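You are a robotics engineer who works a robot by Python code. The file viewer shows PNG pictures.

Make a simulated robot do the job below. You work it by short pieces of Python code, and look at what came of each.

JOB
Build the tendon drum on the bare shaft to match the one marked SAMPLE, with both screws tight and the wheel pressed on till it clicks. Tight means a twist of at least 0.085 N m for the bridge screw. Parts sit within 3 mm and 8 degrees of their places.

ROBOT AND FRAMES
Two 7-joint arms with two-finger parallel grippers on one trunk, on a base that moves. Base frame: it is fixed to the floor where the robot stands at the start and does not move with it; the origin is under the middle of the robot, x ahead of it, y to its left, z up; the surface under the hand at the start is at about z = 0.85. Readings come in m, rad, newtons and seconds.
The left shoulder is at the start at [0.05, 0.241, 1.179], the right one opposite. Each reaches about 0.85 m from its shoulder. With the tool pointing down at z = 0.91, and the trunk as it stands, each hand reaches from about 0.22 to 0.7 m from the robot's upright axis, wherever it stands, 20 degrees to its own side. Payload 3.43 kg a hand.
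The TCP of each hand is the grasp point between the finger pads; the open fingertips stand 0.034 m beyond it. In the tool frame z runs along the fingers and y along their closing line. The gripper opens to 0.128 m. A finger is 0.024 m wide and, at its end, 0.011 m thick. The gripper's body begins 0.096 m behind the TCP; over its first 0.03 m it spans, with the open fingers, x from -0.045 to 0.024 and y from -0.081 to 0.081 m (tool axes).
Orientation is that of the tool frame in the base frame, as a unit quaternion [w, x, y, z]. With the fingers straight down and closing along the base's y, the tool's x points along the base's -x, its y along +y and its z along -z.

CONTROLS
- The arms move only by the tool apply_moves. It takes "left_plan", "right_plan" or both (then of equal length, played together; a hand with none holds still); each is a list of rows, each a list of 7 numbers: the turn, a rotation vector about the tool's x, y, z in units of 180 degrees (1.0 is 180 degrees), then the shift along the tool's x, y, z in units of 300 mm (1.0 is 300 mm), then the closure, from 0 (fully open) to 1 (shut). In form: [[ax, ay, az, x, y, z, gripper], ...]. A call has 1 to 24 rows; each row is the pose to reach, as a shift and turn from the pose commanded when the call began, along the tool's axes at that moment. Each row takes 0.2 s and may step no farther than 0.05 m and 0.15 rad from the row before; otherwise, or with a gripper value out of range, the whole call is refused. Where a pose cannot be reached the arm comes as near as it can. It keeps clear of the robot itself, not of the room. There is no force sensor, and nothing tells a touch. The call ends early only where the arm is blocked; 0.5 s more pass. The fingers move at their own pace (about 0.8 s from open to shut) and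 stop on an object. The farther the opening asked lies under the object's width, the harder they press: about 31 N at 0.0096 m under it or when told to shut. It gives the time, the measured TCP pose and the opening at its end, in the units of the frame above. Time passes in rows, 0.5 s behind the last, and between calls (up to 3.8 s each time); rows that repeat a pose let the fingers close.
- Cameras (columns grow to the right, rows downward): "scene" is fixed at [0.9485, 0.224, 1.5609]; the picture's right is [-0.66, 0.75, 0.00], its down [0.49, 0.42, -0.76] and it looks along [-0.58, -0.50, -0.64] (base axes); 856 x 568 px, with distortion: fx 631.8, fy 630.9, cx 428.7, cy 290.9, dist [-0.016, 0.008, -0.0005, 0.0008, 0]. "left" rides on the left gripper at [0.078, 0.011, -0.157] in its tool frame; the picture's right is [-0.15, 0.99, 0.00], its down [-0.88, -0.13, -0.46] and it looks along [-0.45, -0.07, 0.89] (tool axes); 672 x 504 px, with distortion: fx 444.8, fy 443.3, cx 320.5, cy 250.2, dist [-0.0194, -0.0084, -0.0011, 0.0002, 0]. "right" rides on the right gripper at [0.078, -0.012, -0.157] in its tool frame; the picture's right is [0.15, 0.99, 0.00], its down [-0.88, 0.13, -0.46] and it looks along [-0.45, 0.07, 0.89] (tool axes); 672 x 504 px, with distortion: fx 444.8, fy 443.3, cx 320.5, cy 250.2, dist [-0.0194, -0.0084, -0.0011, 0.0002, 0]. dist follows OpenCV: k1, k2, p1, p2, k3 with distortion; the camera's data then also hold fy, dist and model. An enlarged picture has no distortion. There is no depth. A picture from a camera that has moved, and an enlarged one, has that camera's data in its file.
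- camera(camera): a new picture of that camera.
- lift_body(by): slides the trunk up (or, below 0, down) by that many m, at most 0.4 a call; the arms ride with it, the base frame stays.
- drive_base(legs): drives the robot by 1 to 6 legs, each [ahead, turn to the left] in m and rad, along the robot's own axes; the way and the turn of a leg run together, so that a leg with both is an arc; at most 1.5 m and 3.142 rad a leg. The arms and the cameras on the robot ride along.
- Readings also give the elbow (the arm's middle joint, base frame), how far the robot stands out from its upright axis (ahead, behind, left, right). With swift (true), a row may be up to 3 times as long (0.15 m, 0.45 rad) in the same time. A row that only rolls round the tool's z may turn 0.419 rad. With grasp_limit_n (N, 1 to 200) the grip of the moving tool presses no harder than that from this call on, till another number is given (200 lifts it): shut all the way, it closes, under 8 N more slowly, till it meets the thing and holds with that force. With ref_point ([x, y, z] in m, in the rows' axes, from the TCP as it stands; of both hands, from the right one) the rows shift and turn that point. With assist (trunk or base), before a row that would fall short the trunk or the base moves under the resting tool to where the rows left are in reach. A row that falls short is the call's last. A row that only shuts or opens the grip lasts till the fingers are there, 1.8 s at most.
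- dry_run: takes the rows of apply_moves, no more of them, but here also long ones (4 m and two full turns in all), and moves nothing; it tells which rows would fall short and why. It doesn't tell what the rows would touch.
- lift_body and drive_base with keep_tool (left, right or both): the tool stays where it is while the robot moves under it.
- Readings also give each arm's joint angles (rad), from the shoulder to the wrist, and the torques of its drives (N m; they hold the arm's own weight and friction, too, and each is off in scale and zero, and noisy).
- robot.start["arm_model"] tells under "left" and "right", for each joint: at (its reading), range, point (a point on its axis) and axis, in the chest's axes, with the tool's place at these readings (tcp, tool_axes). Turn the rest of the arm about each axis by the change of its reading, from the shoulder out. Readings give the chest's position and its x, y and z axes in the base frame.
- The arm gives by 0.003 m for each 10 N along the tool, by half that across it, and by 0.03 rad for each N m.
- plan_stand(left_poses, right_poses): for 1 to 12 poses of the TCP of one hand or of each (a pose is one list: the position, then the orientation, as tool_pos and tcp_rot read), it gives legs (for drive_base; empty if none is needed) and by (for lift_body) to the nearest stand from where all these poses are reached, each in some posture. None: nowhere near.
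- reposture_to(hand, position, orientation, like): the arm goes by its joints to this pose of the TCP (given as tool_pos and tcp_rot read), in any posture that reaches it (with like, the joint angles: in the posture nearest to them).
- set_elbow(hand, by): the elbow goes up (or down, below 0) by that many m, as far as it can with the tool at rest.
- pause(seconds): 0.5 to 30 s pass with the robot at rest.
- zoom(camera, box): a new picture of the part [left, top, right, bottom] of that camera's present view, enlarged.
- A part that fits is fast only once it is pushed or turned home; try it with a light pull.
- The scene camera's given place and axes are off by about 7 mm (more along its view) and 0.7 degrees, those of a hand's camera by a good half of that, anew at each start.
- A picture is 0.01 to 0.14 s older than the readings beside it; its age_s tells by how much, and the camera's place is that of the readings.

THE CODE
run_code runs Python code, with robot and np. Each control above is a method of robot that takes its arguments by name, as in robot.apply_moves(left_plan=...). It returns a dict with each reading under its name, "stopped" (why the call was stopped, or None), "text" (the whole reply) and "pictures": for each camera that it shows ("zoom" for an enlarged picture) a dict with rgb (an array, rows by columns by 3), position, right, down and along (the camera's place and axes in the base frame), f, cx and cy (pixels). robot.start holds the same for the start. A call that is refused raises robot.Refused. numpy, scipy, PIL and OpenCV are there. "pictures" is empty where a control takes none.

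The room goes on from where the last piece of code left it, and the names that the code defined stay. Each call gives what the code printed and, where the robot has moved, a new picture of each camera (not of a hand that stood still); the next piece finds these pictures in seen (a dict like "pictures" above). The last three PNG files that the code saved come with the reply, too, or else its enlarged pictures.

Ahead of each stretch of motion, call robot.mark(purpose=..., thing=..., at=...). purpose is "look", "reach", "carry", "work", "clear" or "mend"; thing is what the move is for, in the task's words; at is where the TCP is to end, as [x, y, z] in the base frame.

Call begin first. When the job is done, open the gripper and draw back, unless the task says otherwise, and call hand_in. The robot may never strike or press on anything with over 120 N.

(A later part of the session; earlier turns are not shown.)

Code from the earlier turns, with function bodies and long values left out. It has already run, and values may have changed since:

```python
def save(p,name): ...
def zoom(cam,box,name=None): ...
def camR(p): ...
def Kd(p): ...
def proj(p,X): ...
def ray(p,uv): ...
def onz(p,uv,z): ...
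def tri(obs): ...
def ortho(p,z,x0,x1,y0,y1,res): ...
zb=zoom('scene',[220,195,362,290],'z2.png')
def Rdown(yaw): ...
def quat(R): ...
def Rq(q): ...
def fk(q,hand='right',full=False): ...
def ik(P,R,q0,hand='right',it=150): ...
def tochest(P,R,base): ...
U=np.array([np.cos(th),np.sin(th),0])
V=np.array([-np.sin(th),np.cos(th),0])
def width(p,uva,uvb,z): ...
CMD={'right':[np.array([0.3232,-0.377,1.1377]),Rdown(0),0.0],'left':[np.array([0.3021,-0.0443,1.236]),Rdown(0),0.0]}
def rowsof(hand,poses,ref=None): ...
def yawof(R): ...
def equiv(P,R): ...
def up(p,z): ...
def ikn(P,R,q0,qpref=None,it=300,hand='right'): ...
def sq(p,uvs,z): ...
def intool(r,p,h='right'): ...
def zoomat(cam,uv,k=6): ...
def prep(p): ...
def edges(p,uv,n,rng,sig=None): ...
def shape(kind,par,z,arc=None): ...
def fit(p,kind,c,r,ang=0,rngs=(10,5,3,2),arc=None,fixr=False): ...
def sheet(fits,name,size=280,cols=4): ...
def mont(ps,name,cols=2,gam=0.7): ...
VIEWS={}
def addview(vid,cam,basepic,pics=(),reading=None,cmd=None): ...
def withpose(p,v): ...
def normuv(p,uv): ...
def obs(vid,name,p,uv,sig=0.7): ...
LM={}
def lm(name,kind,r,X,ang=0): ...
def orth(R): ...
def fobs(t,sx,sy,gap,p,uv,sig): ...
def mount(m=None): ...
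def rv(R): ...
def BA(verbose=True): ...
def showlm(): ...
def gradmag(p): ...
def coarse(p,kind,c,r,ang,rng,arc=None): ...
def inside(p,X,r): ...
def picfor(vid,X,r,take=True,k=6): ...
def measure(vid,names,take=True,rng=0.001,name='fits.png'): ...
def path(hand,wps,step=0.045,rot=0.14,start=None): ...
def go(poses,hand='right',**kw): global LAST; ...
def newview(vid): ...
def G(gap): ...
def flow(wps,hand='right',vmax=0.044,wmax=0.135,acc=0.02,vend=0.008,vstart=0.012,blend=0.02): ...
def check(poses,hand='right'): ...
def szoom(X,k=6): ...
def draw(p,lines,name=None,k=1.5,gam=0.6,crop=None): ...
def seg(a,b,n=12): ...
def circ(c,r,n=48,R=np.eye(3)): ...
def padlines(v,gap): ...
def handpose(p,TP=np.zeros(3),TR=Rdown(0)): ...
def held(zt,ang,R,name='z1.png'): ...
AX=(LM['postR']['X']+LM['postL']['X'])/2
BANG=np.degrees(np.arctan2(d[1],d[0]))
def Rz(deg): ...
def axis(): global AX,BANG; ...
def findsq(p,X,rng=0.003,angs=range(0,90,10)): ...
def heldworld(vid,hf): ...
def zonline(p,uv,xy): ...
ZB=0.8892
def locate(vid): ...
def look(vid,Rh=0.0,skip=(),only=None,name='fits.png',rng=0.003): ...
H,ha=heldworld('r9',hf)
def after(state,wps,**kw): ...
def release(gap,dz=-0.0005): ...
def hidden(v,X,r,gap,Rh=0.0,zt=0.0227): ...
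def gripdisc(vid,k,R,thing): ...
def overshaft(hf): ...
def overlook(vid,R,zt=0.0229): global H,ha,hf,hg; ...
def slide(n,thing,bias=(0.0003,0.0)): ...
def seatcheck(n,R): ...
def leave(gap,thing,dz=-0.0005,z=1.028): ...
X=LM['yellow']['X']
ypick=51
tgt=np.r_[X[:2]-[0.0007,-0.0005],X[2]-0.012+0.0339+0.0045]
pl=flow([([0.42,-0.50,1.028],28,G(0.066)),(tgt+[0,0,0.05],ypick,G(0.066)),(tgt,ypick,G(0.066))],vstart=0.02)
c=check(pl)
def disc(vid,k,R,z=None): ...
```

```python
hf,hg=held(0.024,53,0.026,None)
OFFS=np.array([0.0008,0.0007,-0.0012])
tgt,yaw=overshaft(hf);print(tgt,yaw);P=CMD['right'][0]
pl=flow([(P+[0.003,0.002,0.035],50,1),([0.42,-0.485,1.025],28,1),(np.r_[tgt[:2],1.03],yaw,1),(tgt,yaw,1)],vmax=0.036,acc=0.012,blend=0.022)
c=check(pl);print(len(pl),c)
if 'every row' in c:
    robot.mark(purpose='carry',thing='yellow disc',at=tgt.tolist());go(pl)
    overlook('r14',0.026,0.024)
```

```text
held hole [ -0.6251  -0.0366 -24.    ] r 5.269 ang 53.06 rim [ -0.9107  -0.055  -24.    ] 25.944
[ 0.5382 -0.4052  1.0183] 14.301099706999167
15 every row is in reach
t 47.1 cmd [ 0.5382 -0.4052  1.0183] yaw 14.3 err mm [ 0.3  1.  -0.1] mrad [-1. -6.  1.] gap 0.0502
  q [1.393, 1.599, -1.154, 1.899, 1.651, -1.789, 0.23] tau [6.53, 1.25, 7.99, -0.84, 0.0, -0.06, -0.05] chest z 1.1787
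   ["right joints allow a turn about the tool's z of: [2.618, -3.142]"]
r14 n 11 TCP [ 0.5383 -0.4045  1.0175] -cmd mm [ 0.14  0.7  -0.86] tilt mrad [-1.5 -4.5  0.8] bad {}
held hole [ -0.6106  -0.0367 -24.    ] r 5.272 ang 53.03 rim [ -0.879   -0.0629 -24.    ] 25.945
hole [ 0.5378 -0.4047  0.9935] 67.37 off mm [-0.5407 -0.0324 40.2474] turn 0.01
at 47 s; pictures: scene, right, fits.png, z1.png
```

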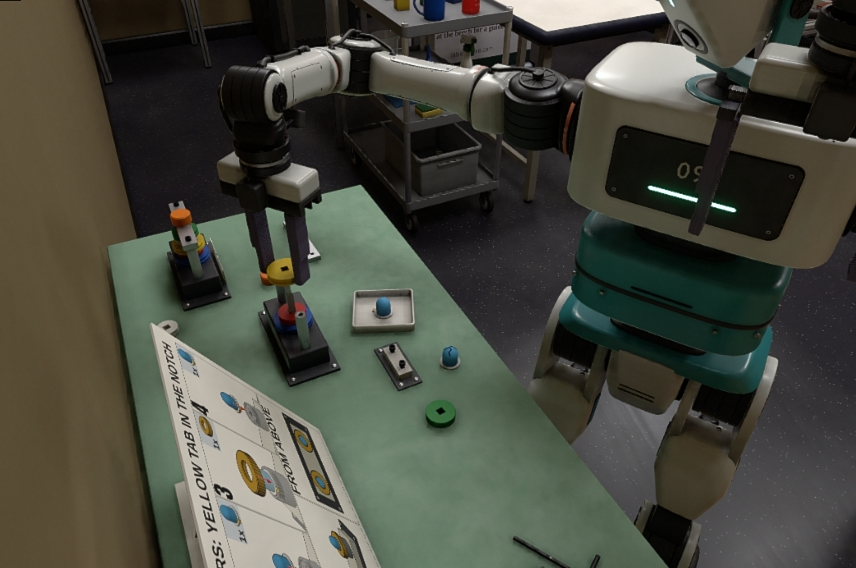

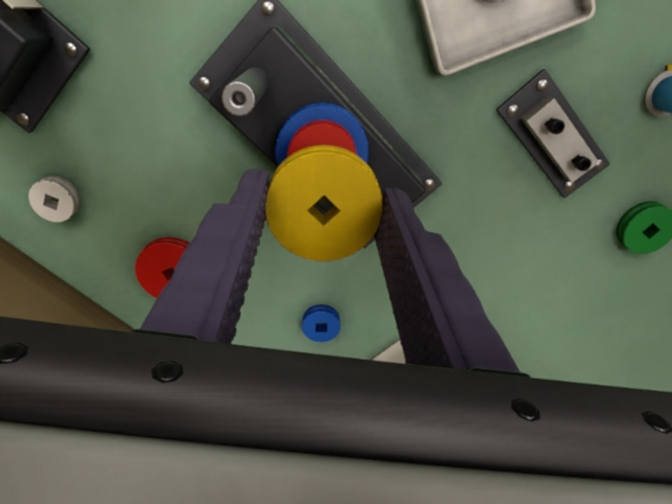

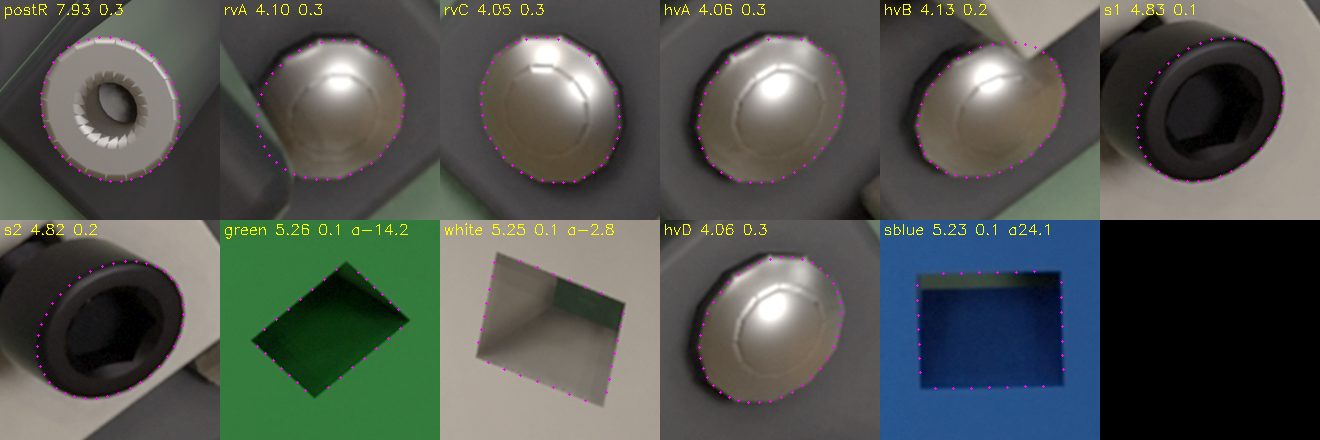

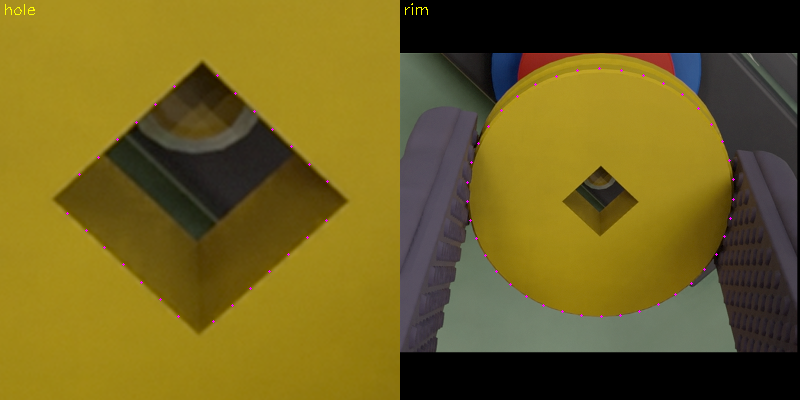

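```python
def slide(n,thing,bias=(0.0004,0.0),extra=0.0009):
    P0,R,g=CMD['right'];ztop=ZB+0.012*n-extra
    d=np.r_[(AX-H)[:2]-bias,0];R=Rz(-((ha-BANG+45)%90-45))@R
    zs=[H[2]-0.003,H[2]-0.011,0.974,0.967,0.962,0.958]
    m=max(1,int(np.ceil((0.958-ztop-0.004)/0.012)))
    zs+=list(np.linspace(0.958,ztop+0.004,m+1)[1:])+[ztop]
    poses=[(P0+d+[0,0,z-H[2]],R,g) for z in zs]
    robot.mark(purpose='carry',thing=thing,at=poses[-1][0].tolist())
    go(poses)
slide(3,'yellow disc');seatcheck(3,0.026)
```

```text
t 49.3 cmd [ 0.5383 -0.4051  0.9492] yaw 14.3 err mm [ 1.2 -1.   0.4] mrad [-1. -6.  1.] gap 0.0502
  q [1.264, 1.627, -1.258, 1.929, 1.587, -1.566, 0.223] tau [6.26, 2.88, 8.16, 0.23, -0.04, 0.03, -0.03] chest z 1.1787
   ["right joints allow a turn about the tool's z of: [2.793, -3.142]"]
rim in hand [ -0.8743  -0.0478 -24.    ] 25.949911436153524
at 49 s; pictures: scene, right, z2.png
```

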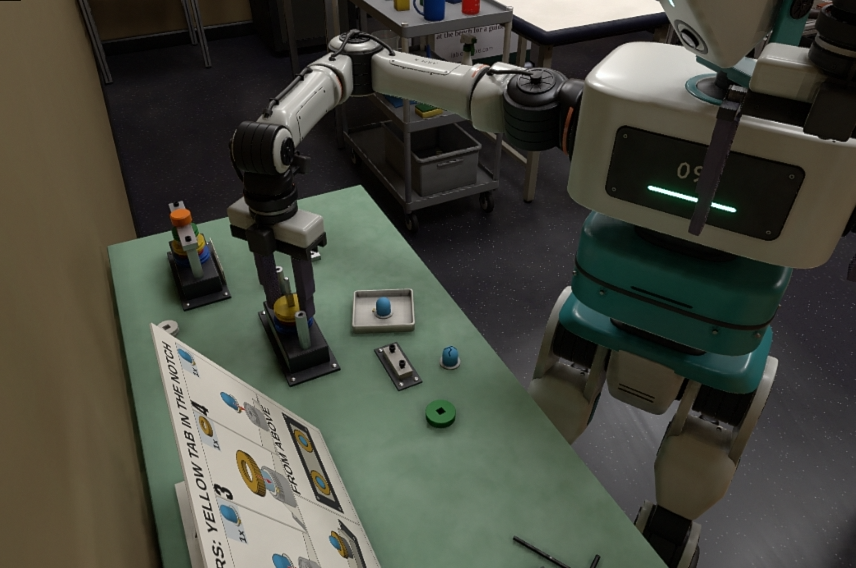

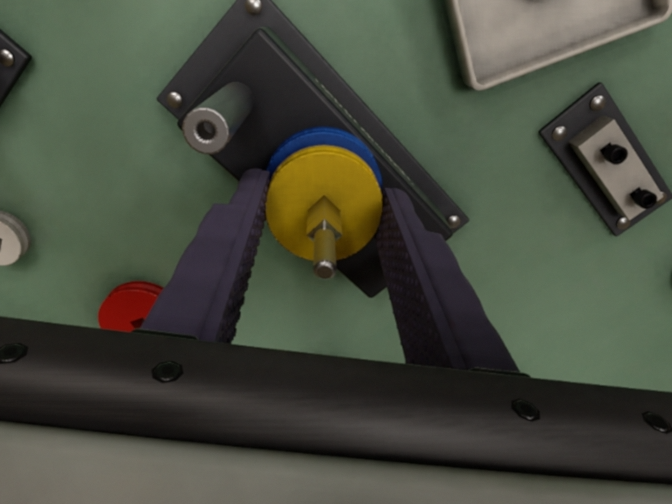

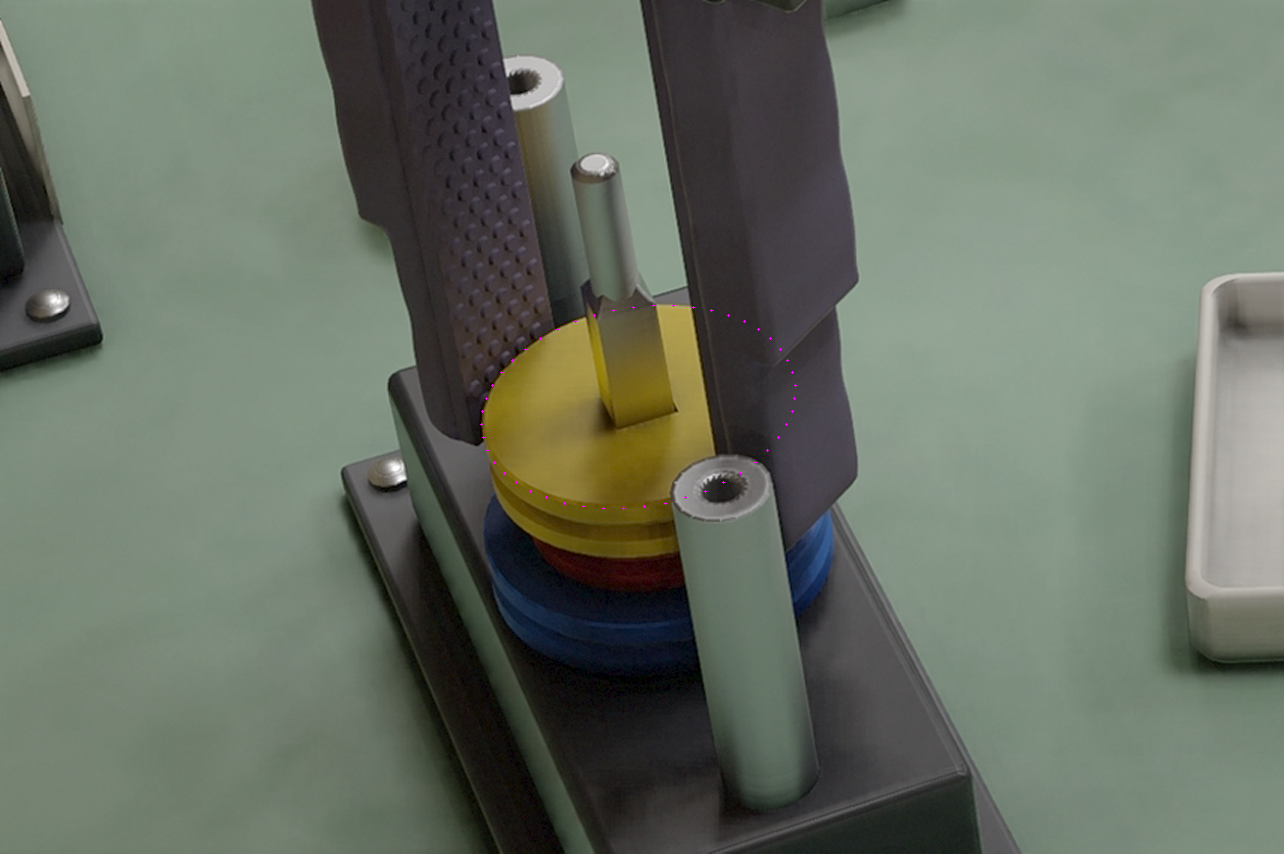

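```python
SC=VIEWS['scene']['base']
for uv in ([80,10],[108,125],[133,230]): w=onz(SC,uv,0.0);print('wall foot',w,w@U)
for uv in ([108,246],[160,565]): w=onz(SC,uv,0.849);print('back edge',w,w@U)
b=VIEWS['r11']['base']
for uv in ([135,0],[220,105]): w=onz(b,uv,0.0);print('wall foot r11',w,w@U,w@V)
print('white u',LM['white']['X']@U)
z=zoom('scene',[40,0,240,300]);draw(z,[],'z1.png')
X=LM['white']['X'];ypick=8
tgt=np.r_[X[:2]-[0.0007,-0.0003],X[2]-0.012+0.0339+0.0045]
rel,st=release(0.064,0)
st2=(np.r_[st[0][:2],1.028],st[1],G(0.064))
pl=after(st2,[([0.615,-0.51,1.028],10,G(0.05)),(tgt+[0,0,0.06],ypick,G(0.05)),(tgt,ypick,G(0.05))],vstart=0.02)
print(check([st2]+pl))
```

```text
wall foot [-1.2941 -5.5427  0.    ] 0.9647273208289077
wall foot [-0.3706 -3.3021  0.    ] 0.9435227437398709
wall foot [ 0.0739 -2.2308  0.    ] 0.9361163058388438
back edge [ 0.6091 -0.876   0.849 ] 0.9019657765951493
back edge [ 0.8802 -0.2397  0.849 ] 0.904057209479122
wall foot r11 [ 0.516  -1.1182  0.    ] 0.9104003887444275 -0.8292731359281531
wall foot r11 [ 0.6116 -0.8742  0.    ] 0.9035898359873143 -0.5673057845943652
white u 0.8349929390965177
every row is in reach
at 49 s; pictures: scene, z1.png
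```

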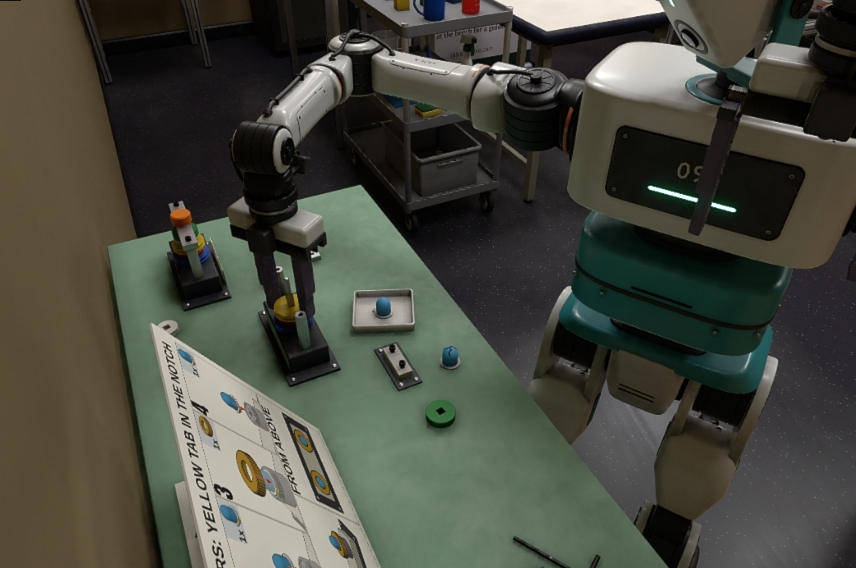

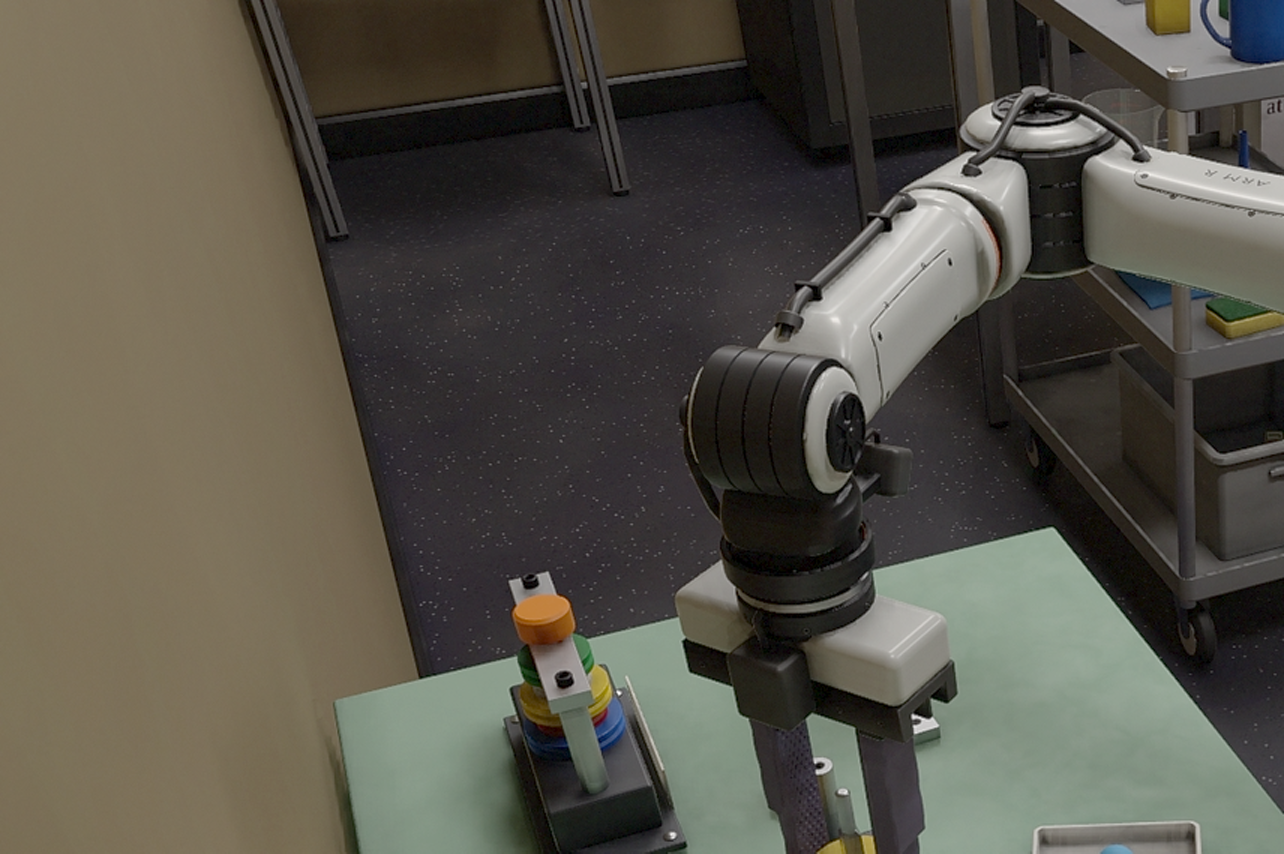

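```python
leave(0.064,'yellow disc',dz=-0.0003)
ypick=2
pl=flow([([0.615,-0.51,1.028],4,G(0.05)),(tgt+[0,0,0.06],ypick,G(0.05)),(tgt,ypick,G(0.05))],vstart=0.02)
c=check(pl);print(len(pl),c)
if 'every row' in c:
    robot.mark(purpose='reach',thing='white disc',at=tgt.tolist());go(pl)
    v=look('r15',rng=0.004)
    ps=szoom(np.r_[AX[:2],0.92]);draw(ps,[circ(np.r_[AX[:2],ZB+0.036],0.026)],'z2.png')
```

```text
t 51.2 cmd [ 0.5383 -0.4051  1.028 ] yaw 14.3 err mm [-0.3 -1.6  2. ] mrad [-1. -6.  1.] gap 0.0647
  q [1.381, 1.588, -1.093, 1.885, 1.663, -1.84, 0.229] tau [7.05, 1.61, 8.11, -0.96, -0.02, -0.11, -0.04] chest z 1.1758
   ["right joints allow a turn about the tool's z of: [2.618, -3.142]"]
10 every row is in reach
t 53.6 cmd [ 0.6623 -0.576   0.8876] yaw 2.0 err mm [0.4 0.3 0.7] mrad [2. 0. 1.] gap 0.0503
  q [1.197, 1.176, -1.117, 0.747, 1.4, -1.541, -0.323] tau [11.07, 3.77, 5.78, 0.89, -0.03, 0.06, -0.01] chest z 1.1782
   ["right joints allow a turn about the tool's z of: [3.316, -2.618]"]
r15 n 2 TCP [ 0.6624 -0.5749  0.8879] -cmd mm [0.14 1.08 0.3 ] tilt mrad [2.9 0.9 0.1] bad {}
at 54 s; pictures: scene, right, fits.png, z2.png
```

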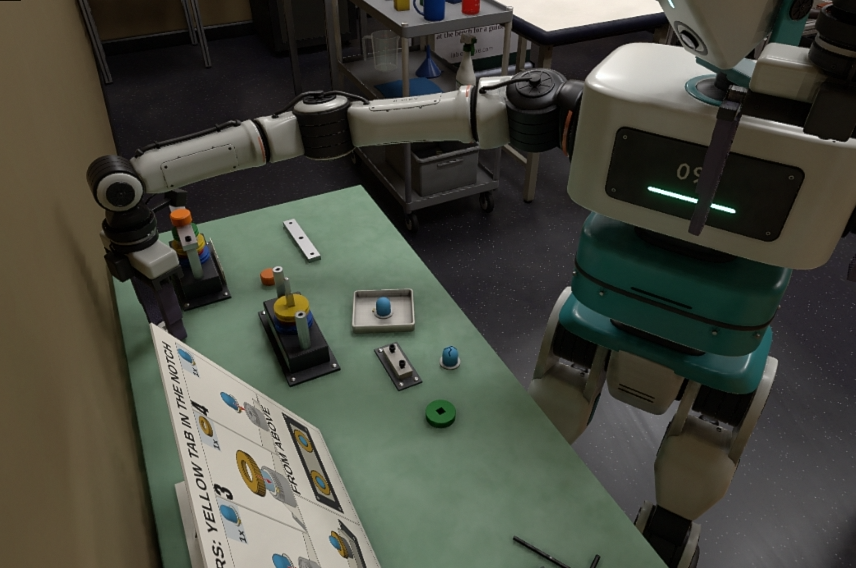

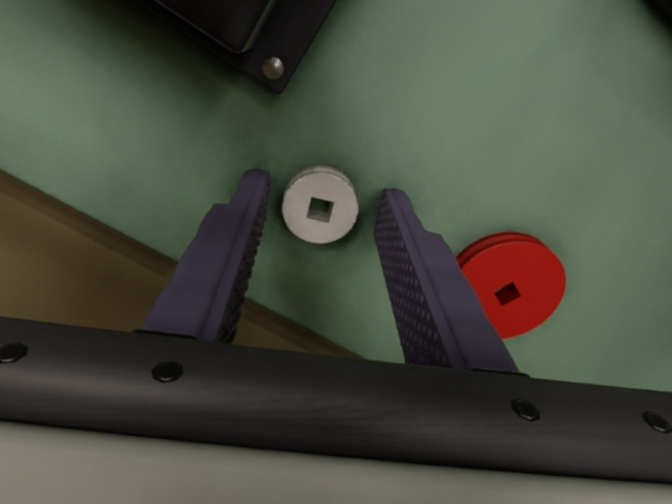

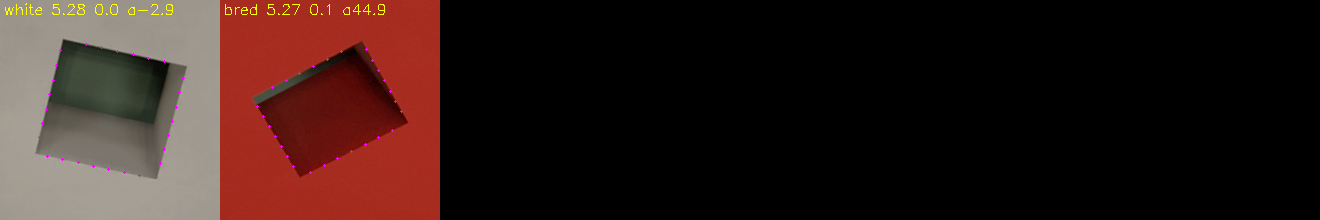

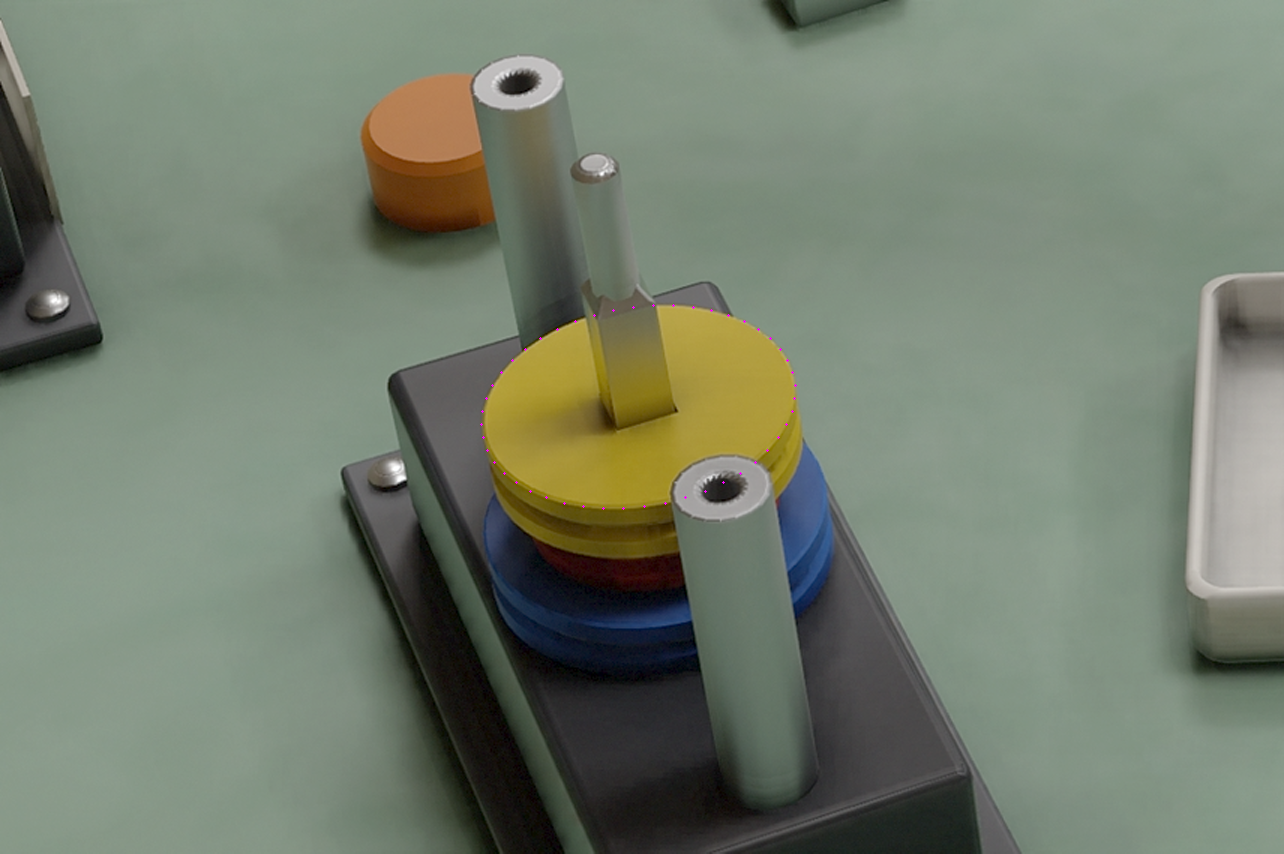

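```python
hf,hg=gripdisc('r15','white',0.017,'white disc')
```

```text
disc [ 0.663  -0.5763  0.8612] rim r 0.01694452943756365 in tool [-0.0005 -0.0015  0.0267]
t 55.0 cmd [ 0.6629 -0.5774  0.8838] yaw 2.0 err mm [-0.3  0.9  0.9] mrad [ 4. -2. -1.] gap 0.0325
  q [1.257, 1.178, -1.229, 0.73, 1.457, -1.517, -0.328] tau [11.21, 3.23, 5.82, 0.48, -0.02, 0.03, -0.02] chest z 1.1759
   ["right joints allow a turn about the tool's z of: [3.316, -2.618]"]
held hole [ -0.4138  -0.0802 -22.9   ] r 5.253 ang 85.08 rim [ -0.6611  -0.146  -22.9   ] 16.895
at 55 s; pictures: scene, right, z1.png
```

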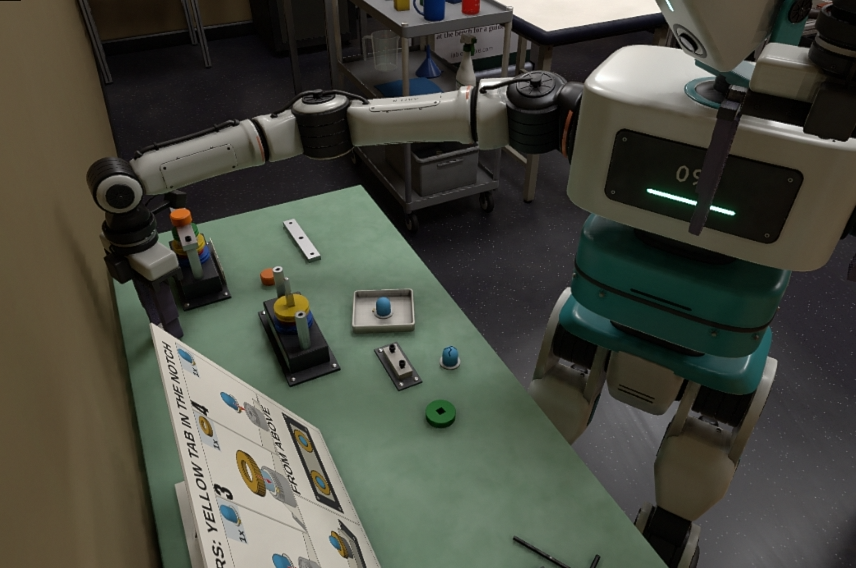

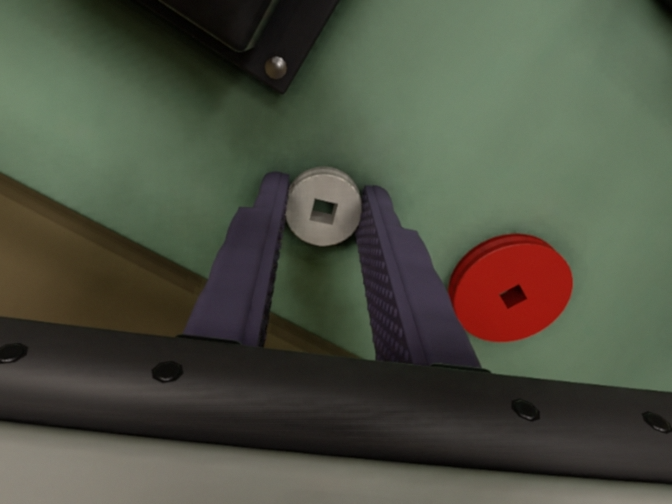

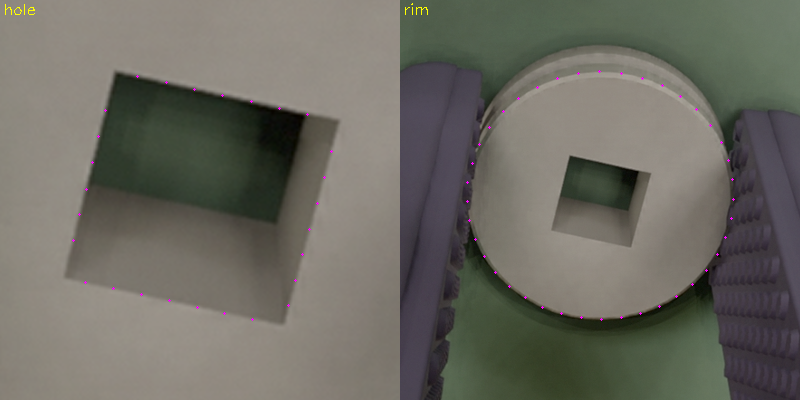

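```python
hf,hg=held(0.0234,85,0.017,None)
def overshaft(hf,near=10):
    yaw=(BANG-np.degrees(hf['ang'])-near+45)%90-45+near
    return np.r_[AX[:2],LM['tip']['X'][2]+0.004+0.012]-Rz(yaw)@hf['c']-OFFS,yaw
OFFS=np.array([0.0007,0.0007,-0.001])
tgt,yaw=overshaft(hf,-10);print(tgt,yaw);P=CMD['right'][0]
pl=flow([(P+[-0.001,0.002,0.045],2,1),([0.615,-0.505,1.025],-7,1),(np.r_[tgt[:2],1.03],yaw,1),(tgt,yaw,1)],vmax=0.036,acc=0.012,blend=0.022)
c=check(pl);print(len(pl),c)
if 'every row' in c:
    robot.mark(purpose='carry',thing='white disc',at=tgt.tolist());go(pl)
    overlook('r16',0.017,0.0234)
```

```text
held hole [ -0.2064  -0.0438 -23.4   ] r 5.267 ang 85.09 rim [ -0.4537  -0.1069 -23.4   ] 16.943
[ 0.5379 -0.4054  1.0175] -17.729961881485266
12 every row is in reach
t 57.8 cmd [ 0.5379 -0.4054  1.0175] yaw -17.7 err mm [ 0.7 -0.1 -1.5] mrad [0. 2. 0.] gap 0.0325
  q [1.333, 1.59, -1.089, 1.888, 1.653, -1.801, 0.789] tau [6.55, 2.24, 8.05, -0.07, 0.0, 0.05, -0.04] chest z 1.176
   ["right joints allow a turn about the tool's z of: [2.094, -3.665]"]
r16 n 5 TCP [ 0.5395 -0.4045  1.0154] -cmd mm [ 1.61  0.91 -2.13] tilt mrad [-1.9  3.  -0.3] bad {'rvC': array([-3.69, -1.79])}
r16 n 4 TCP [ 0.5395 -0.4045  1.0153] -cmd mm [ 1.58  0.87 -2.22] tilt mrad [-1.4  2.2  0.4] bad {}
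held hole [ -0.1722  -0.049  -23.4   ] r 5.264 ang 85.18 rim [ -0.5209  -0.0462 -23.4   ] 16.838
hole [ 0.5392 -0.4045  0.9919] 67.47 off mm [ 0.8594  0.1203 38.6966] turn 0.11
at 58 s; pictures: scene, right, fits.png, z1.png
```

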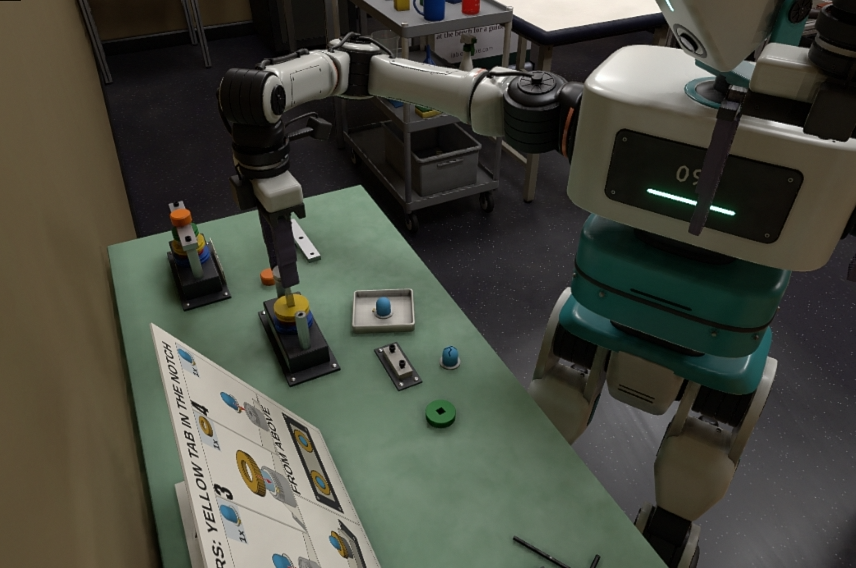

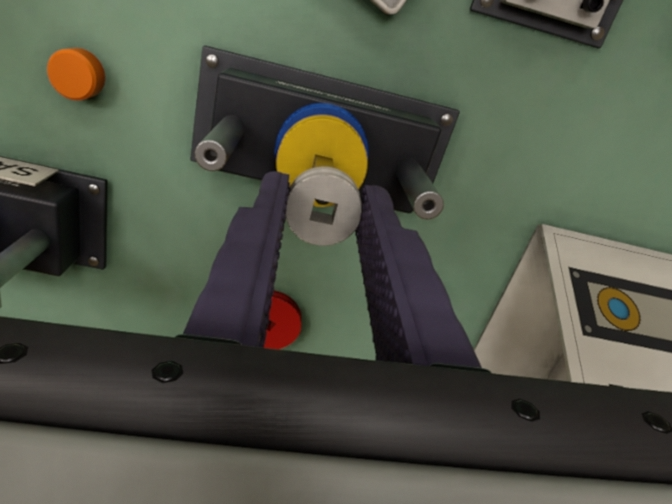

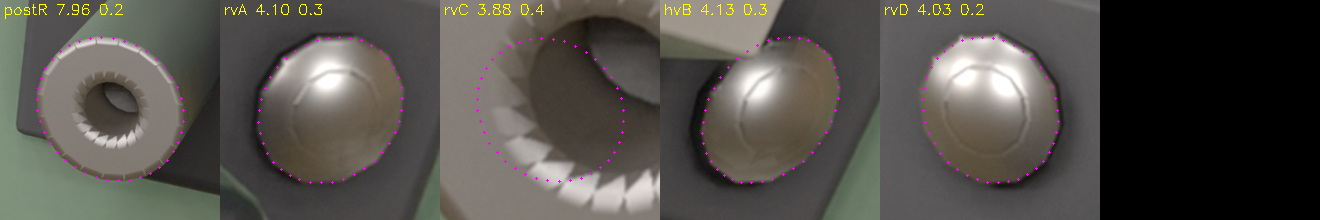

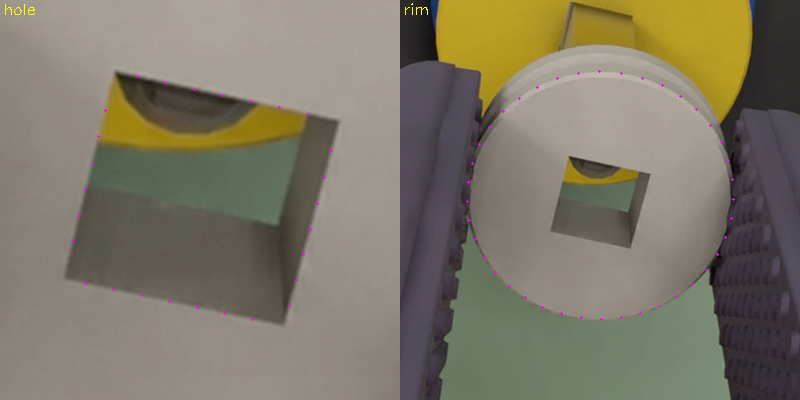

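```python
measure('r16',['postL','postR'],name='fits.png');locate('r16')
H,ha=heldworld('r16',hf);print('off mm',(H-AX)*1000)
v=VIEWS['r16']
Xw,e=tri([(v['base'],[71.5,74]),(zb,[303,468])]);print('wheel',Xw,e)
pw=picfor('r16',Xw,0.017,k=6);draw(pw,[circ(Xw,0.016)],'z1.png')
slide(4,'white disc',bias=(0.0001,0),extra=0.0013);seatcheck(4,0.017)
```

```text
r16 n 5 TCP [ 0.5395 -0.4045  1.0153] -cmd mm [ 1.58  0.87 -2.2 ] tilt mrad [-1.4  2.2  0.3] bad {}
off mm [ 0.8604  0.1214 38.7084]
wheel [ 0.4691 -0.5588  0.8652] [3.463381284751744e-05, 3.463381284737725e-05]
t 59.9 cmd [ 0.5369 -0.4055  0.9615] yaw -17.8 err mm [1.6 0.8 0.8] mrad [0. 2. 2.] gap 0.0325
  q [1.232, 1.625, -1.173, 1.922, 1.607, -1.62, 0.782] tau [6.27, 2.85, 8.11, -0.1, -0.04, -0.01, -0.03] chest z 1.176
   ["right joints allow a turn about the tool's z of: [2.094, -3.665]"]
rim in hand [ -0.3814  -0.0855 -23.4   ] 16.958303652697698
at 60 s; pictures: scene, right, fits.png, z1.png, z2.png
```

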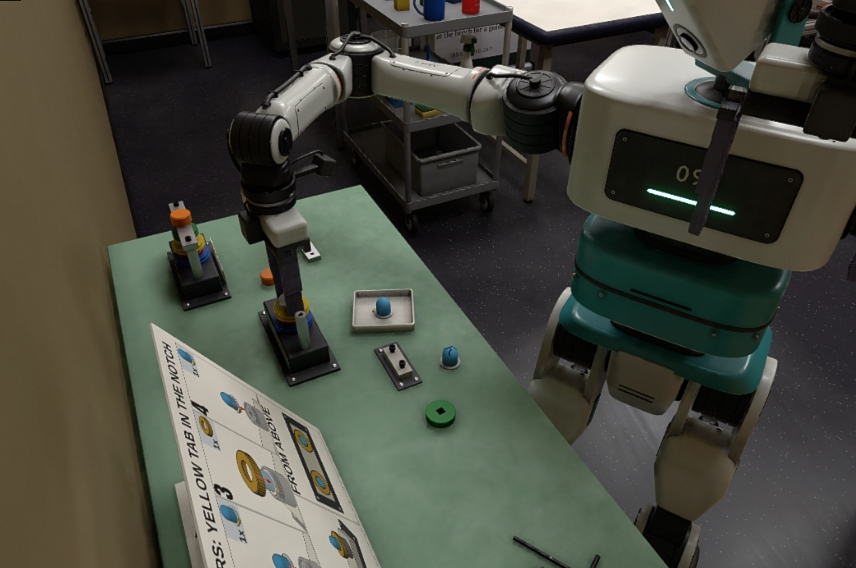

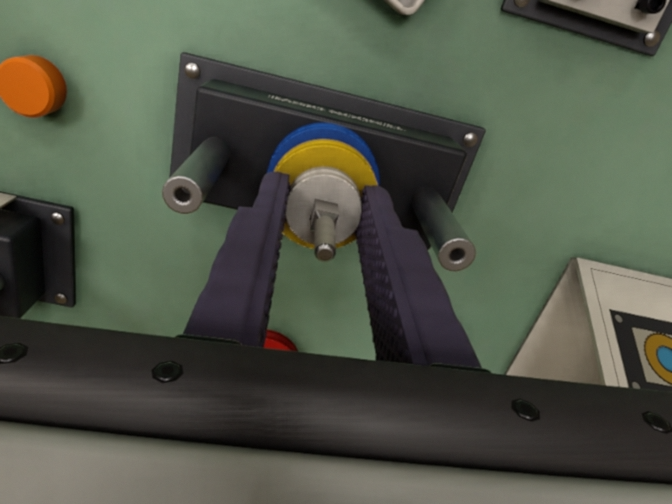

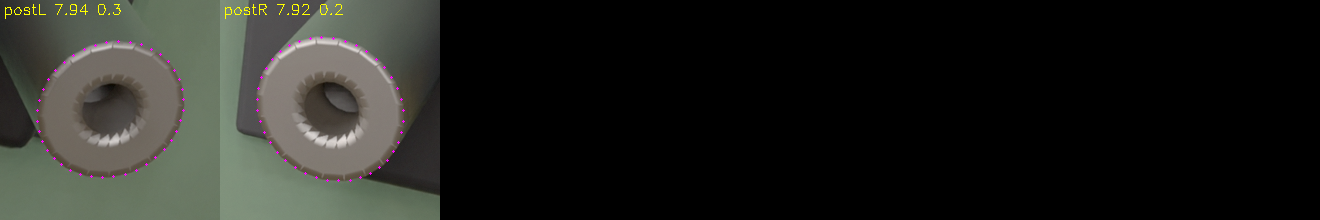

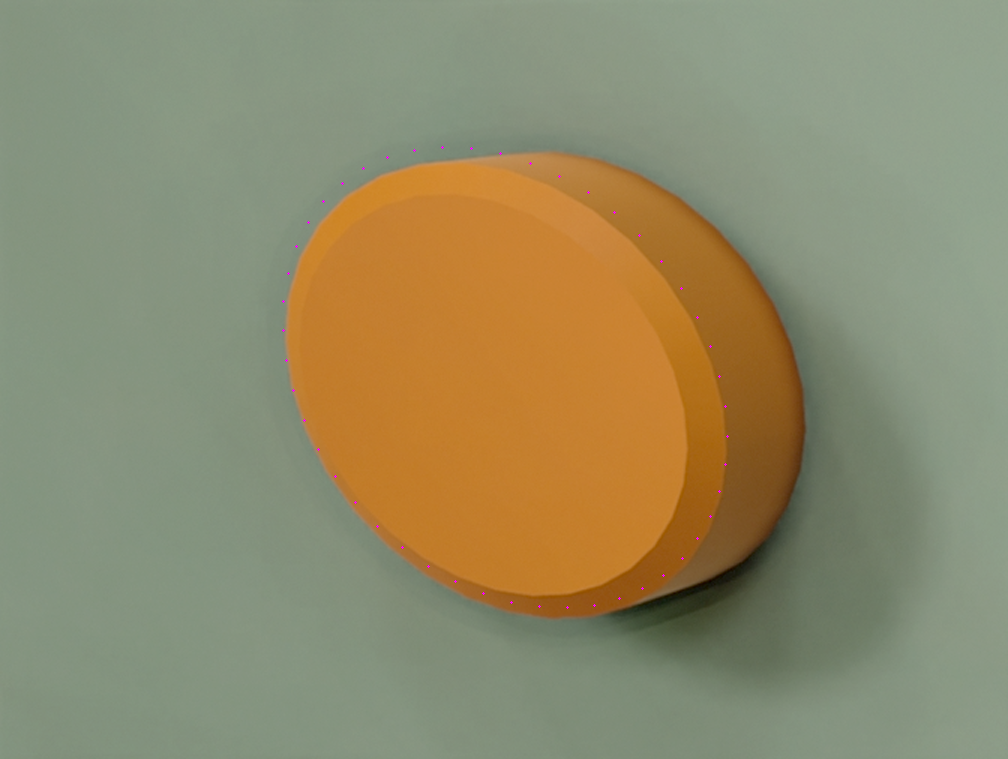

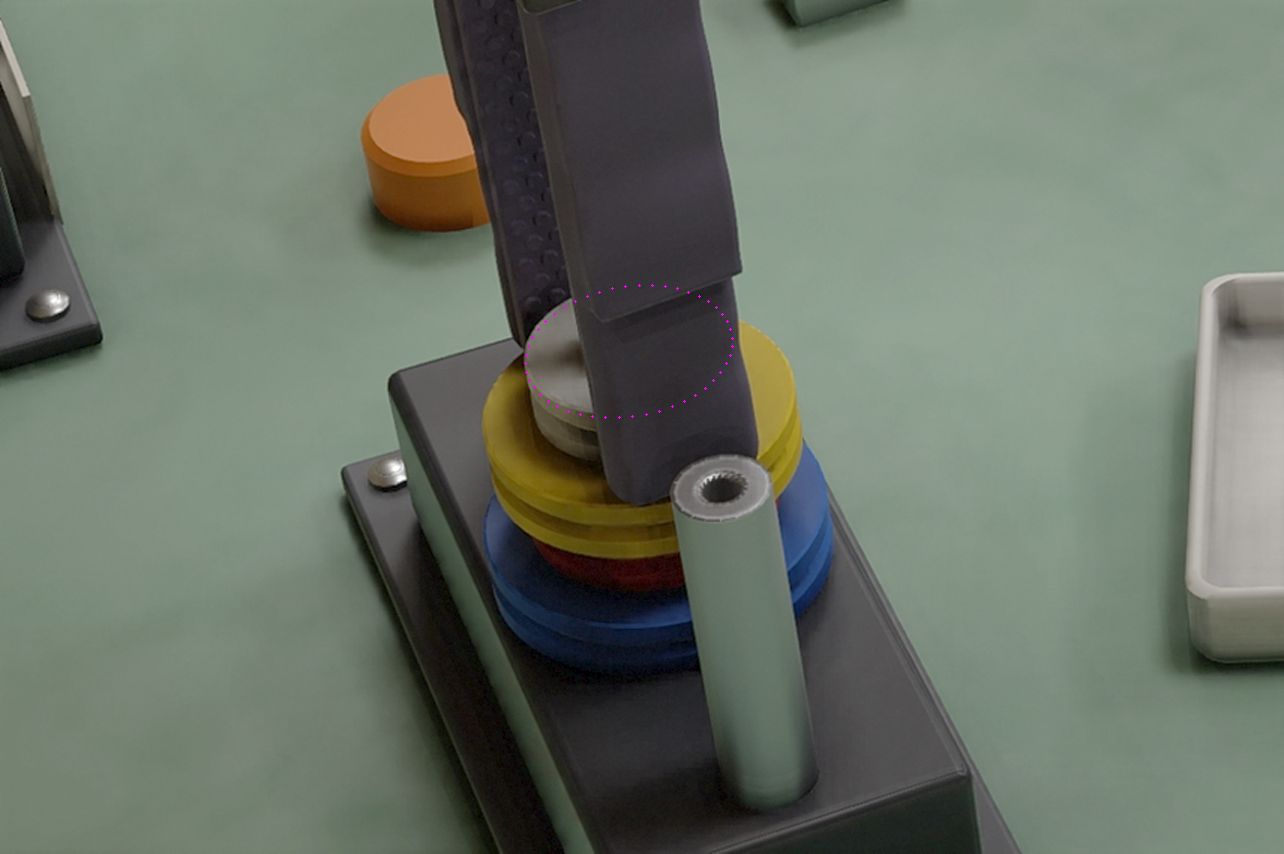

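```python
v=look('r17',0.017,skip=['hvC','rvB','rvC']);measure('r17',['postL','postR']);locate('r17')
leave(0.046,'white disc',dz=0)
X=LM['green']['X'];ypick=0
tgt=np.r_[X[:2]-[0.0004,0.001],X[2]-0.012+0.0339+0.0045]
pl=flow([([0.522,-0.27,1.028],-8,G(0.056)),(tgt+[0,0,0.055],ypick,G(0.056)),(tgt,ypick,G(0.056))],vstart=0.02)
c=check(pl);print(len(pl),c)
if 'every row' in c:
    robot.mark(purpose='reach',thing='green disc',at=tgt.tolist());go(pl)
    v=look('r18',rng=0.004)
    ps=szoom(np.r_[AX[:2],0.92]);draw(ps,[circ(np.r_[AX[:2],ZB+0.048],0.017)],'z2.png')
```

```text
r17 n 4 TCP [ 0.5386 -0.4049  0.9613] -cmd mm [ 1.65  0.58 -0.18] tilt mrad [-0.9  1.5  2.7] bad {}
r17 n 5 TCP [ 0.5385 -0.4049  0.9615] -cmd mm [ 1.62  0.65 -0.05] tilt mrad [-1.4  1.3  2.6] bad {}
t 61.6 cmd [ 0.5369 -0.4055  1.028 ] yaw -17.8 err mm [ 0.6 -2.2 -0.2] mrad [0. 0. 2.] gap 0.0464
  q [1.321, 1.588, -1.037, 1.881, 1.663, -1.838, 0.787] tau [6.76, 1.59, 8.17, -0.79, 0.02, -0.08, -0.07] chest z 1.176
   ["right joints allow a turn about the tool's z of: [2.094, -3.665]"]
11 every row is in reach
t 64.0 cmd [ 0.5038 -0.1381  0.8876] yaw -0.0 err mm [ 1.6  0.1 -0.8] mrad [2. 0. 0.] gap 0.0555
  q [1.22, 0.965, -1.353, 2.192, 1.368, -1.625, 1.37] tau [11.31, 1.71, 7.61, 1.33, -0.01, 0.1, -0.03] chest z 1.1728
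   ["right joints allow a turn about the tool's z of: [1.571, -4.363]"]
r18 n 4 TCP [ 0.5051 -0.1378  0.8871] -cmd mm [ 1.32  0.29 -0.47] tilt mrad [1.6 1.8 1.7] bad {}
at 64 s; pictures: scene, right, fits.png, z2.png
```

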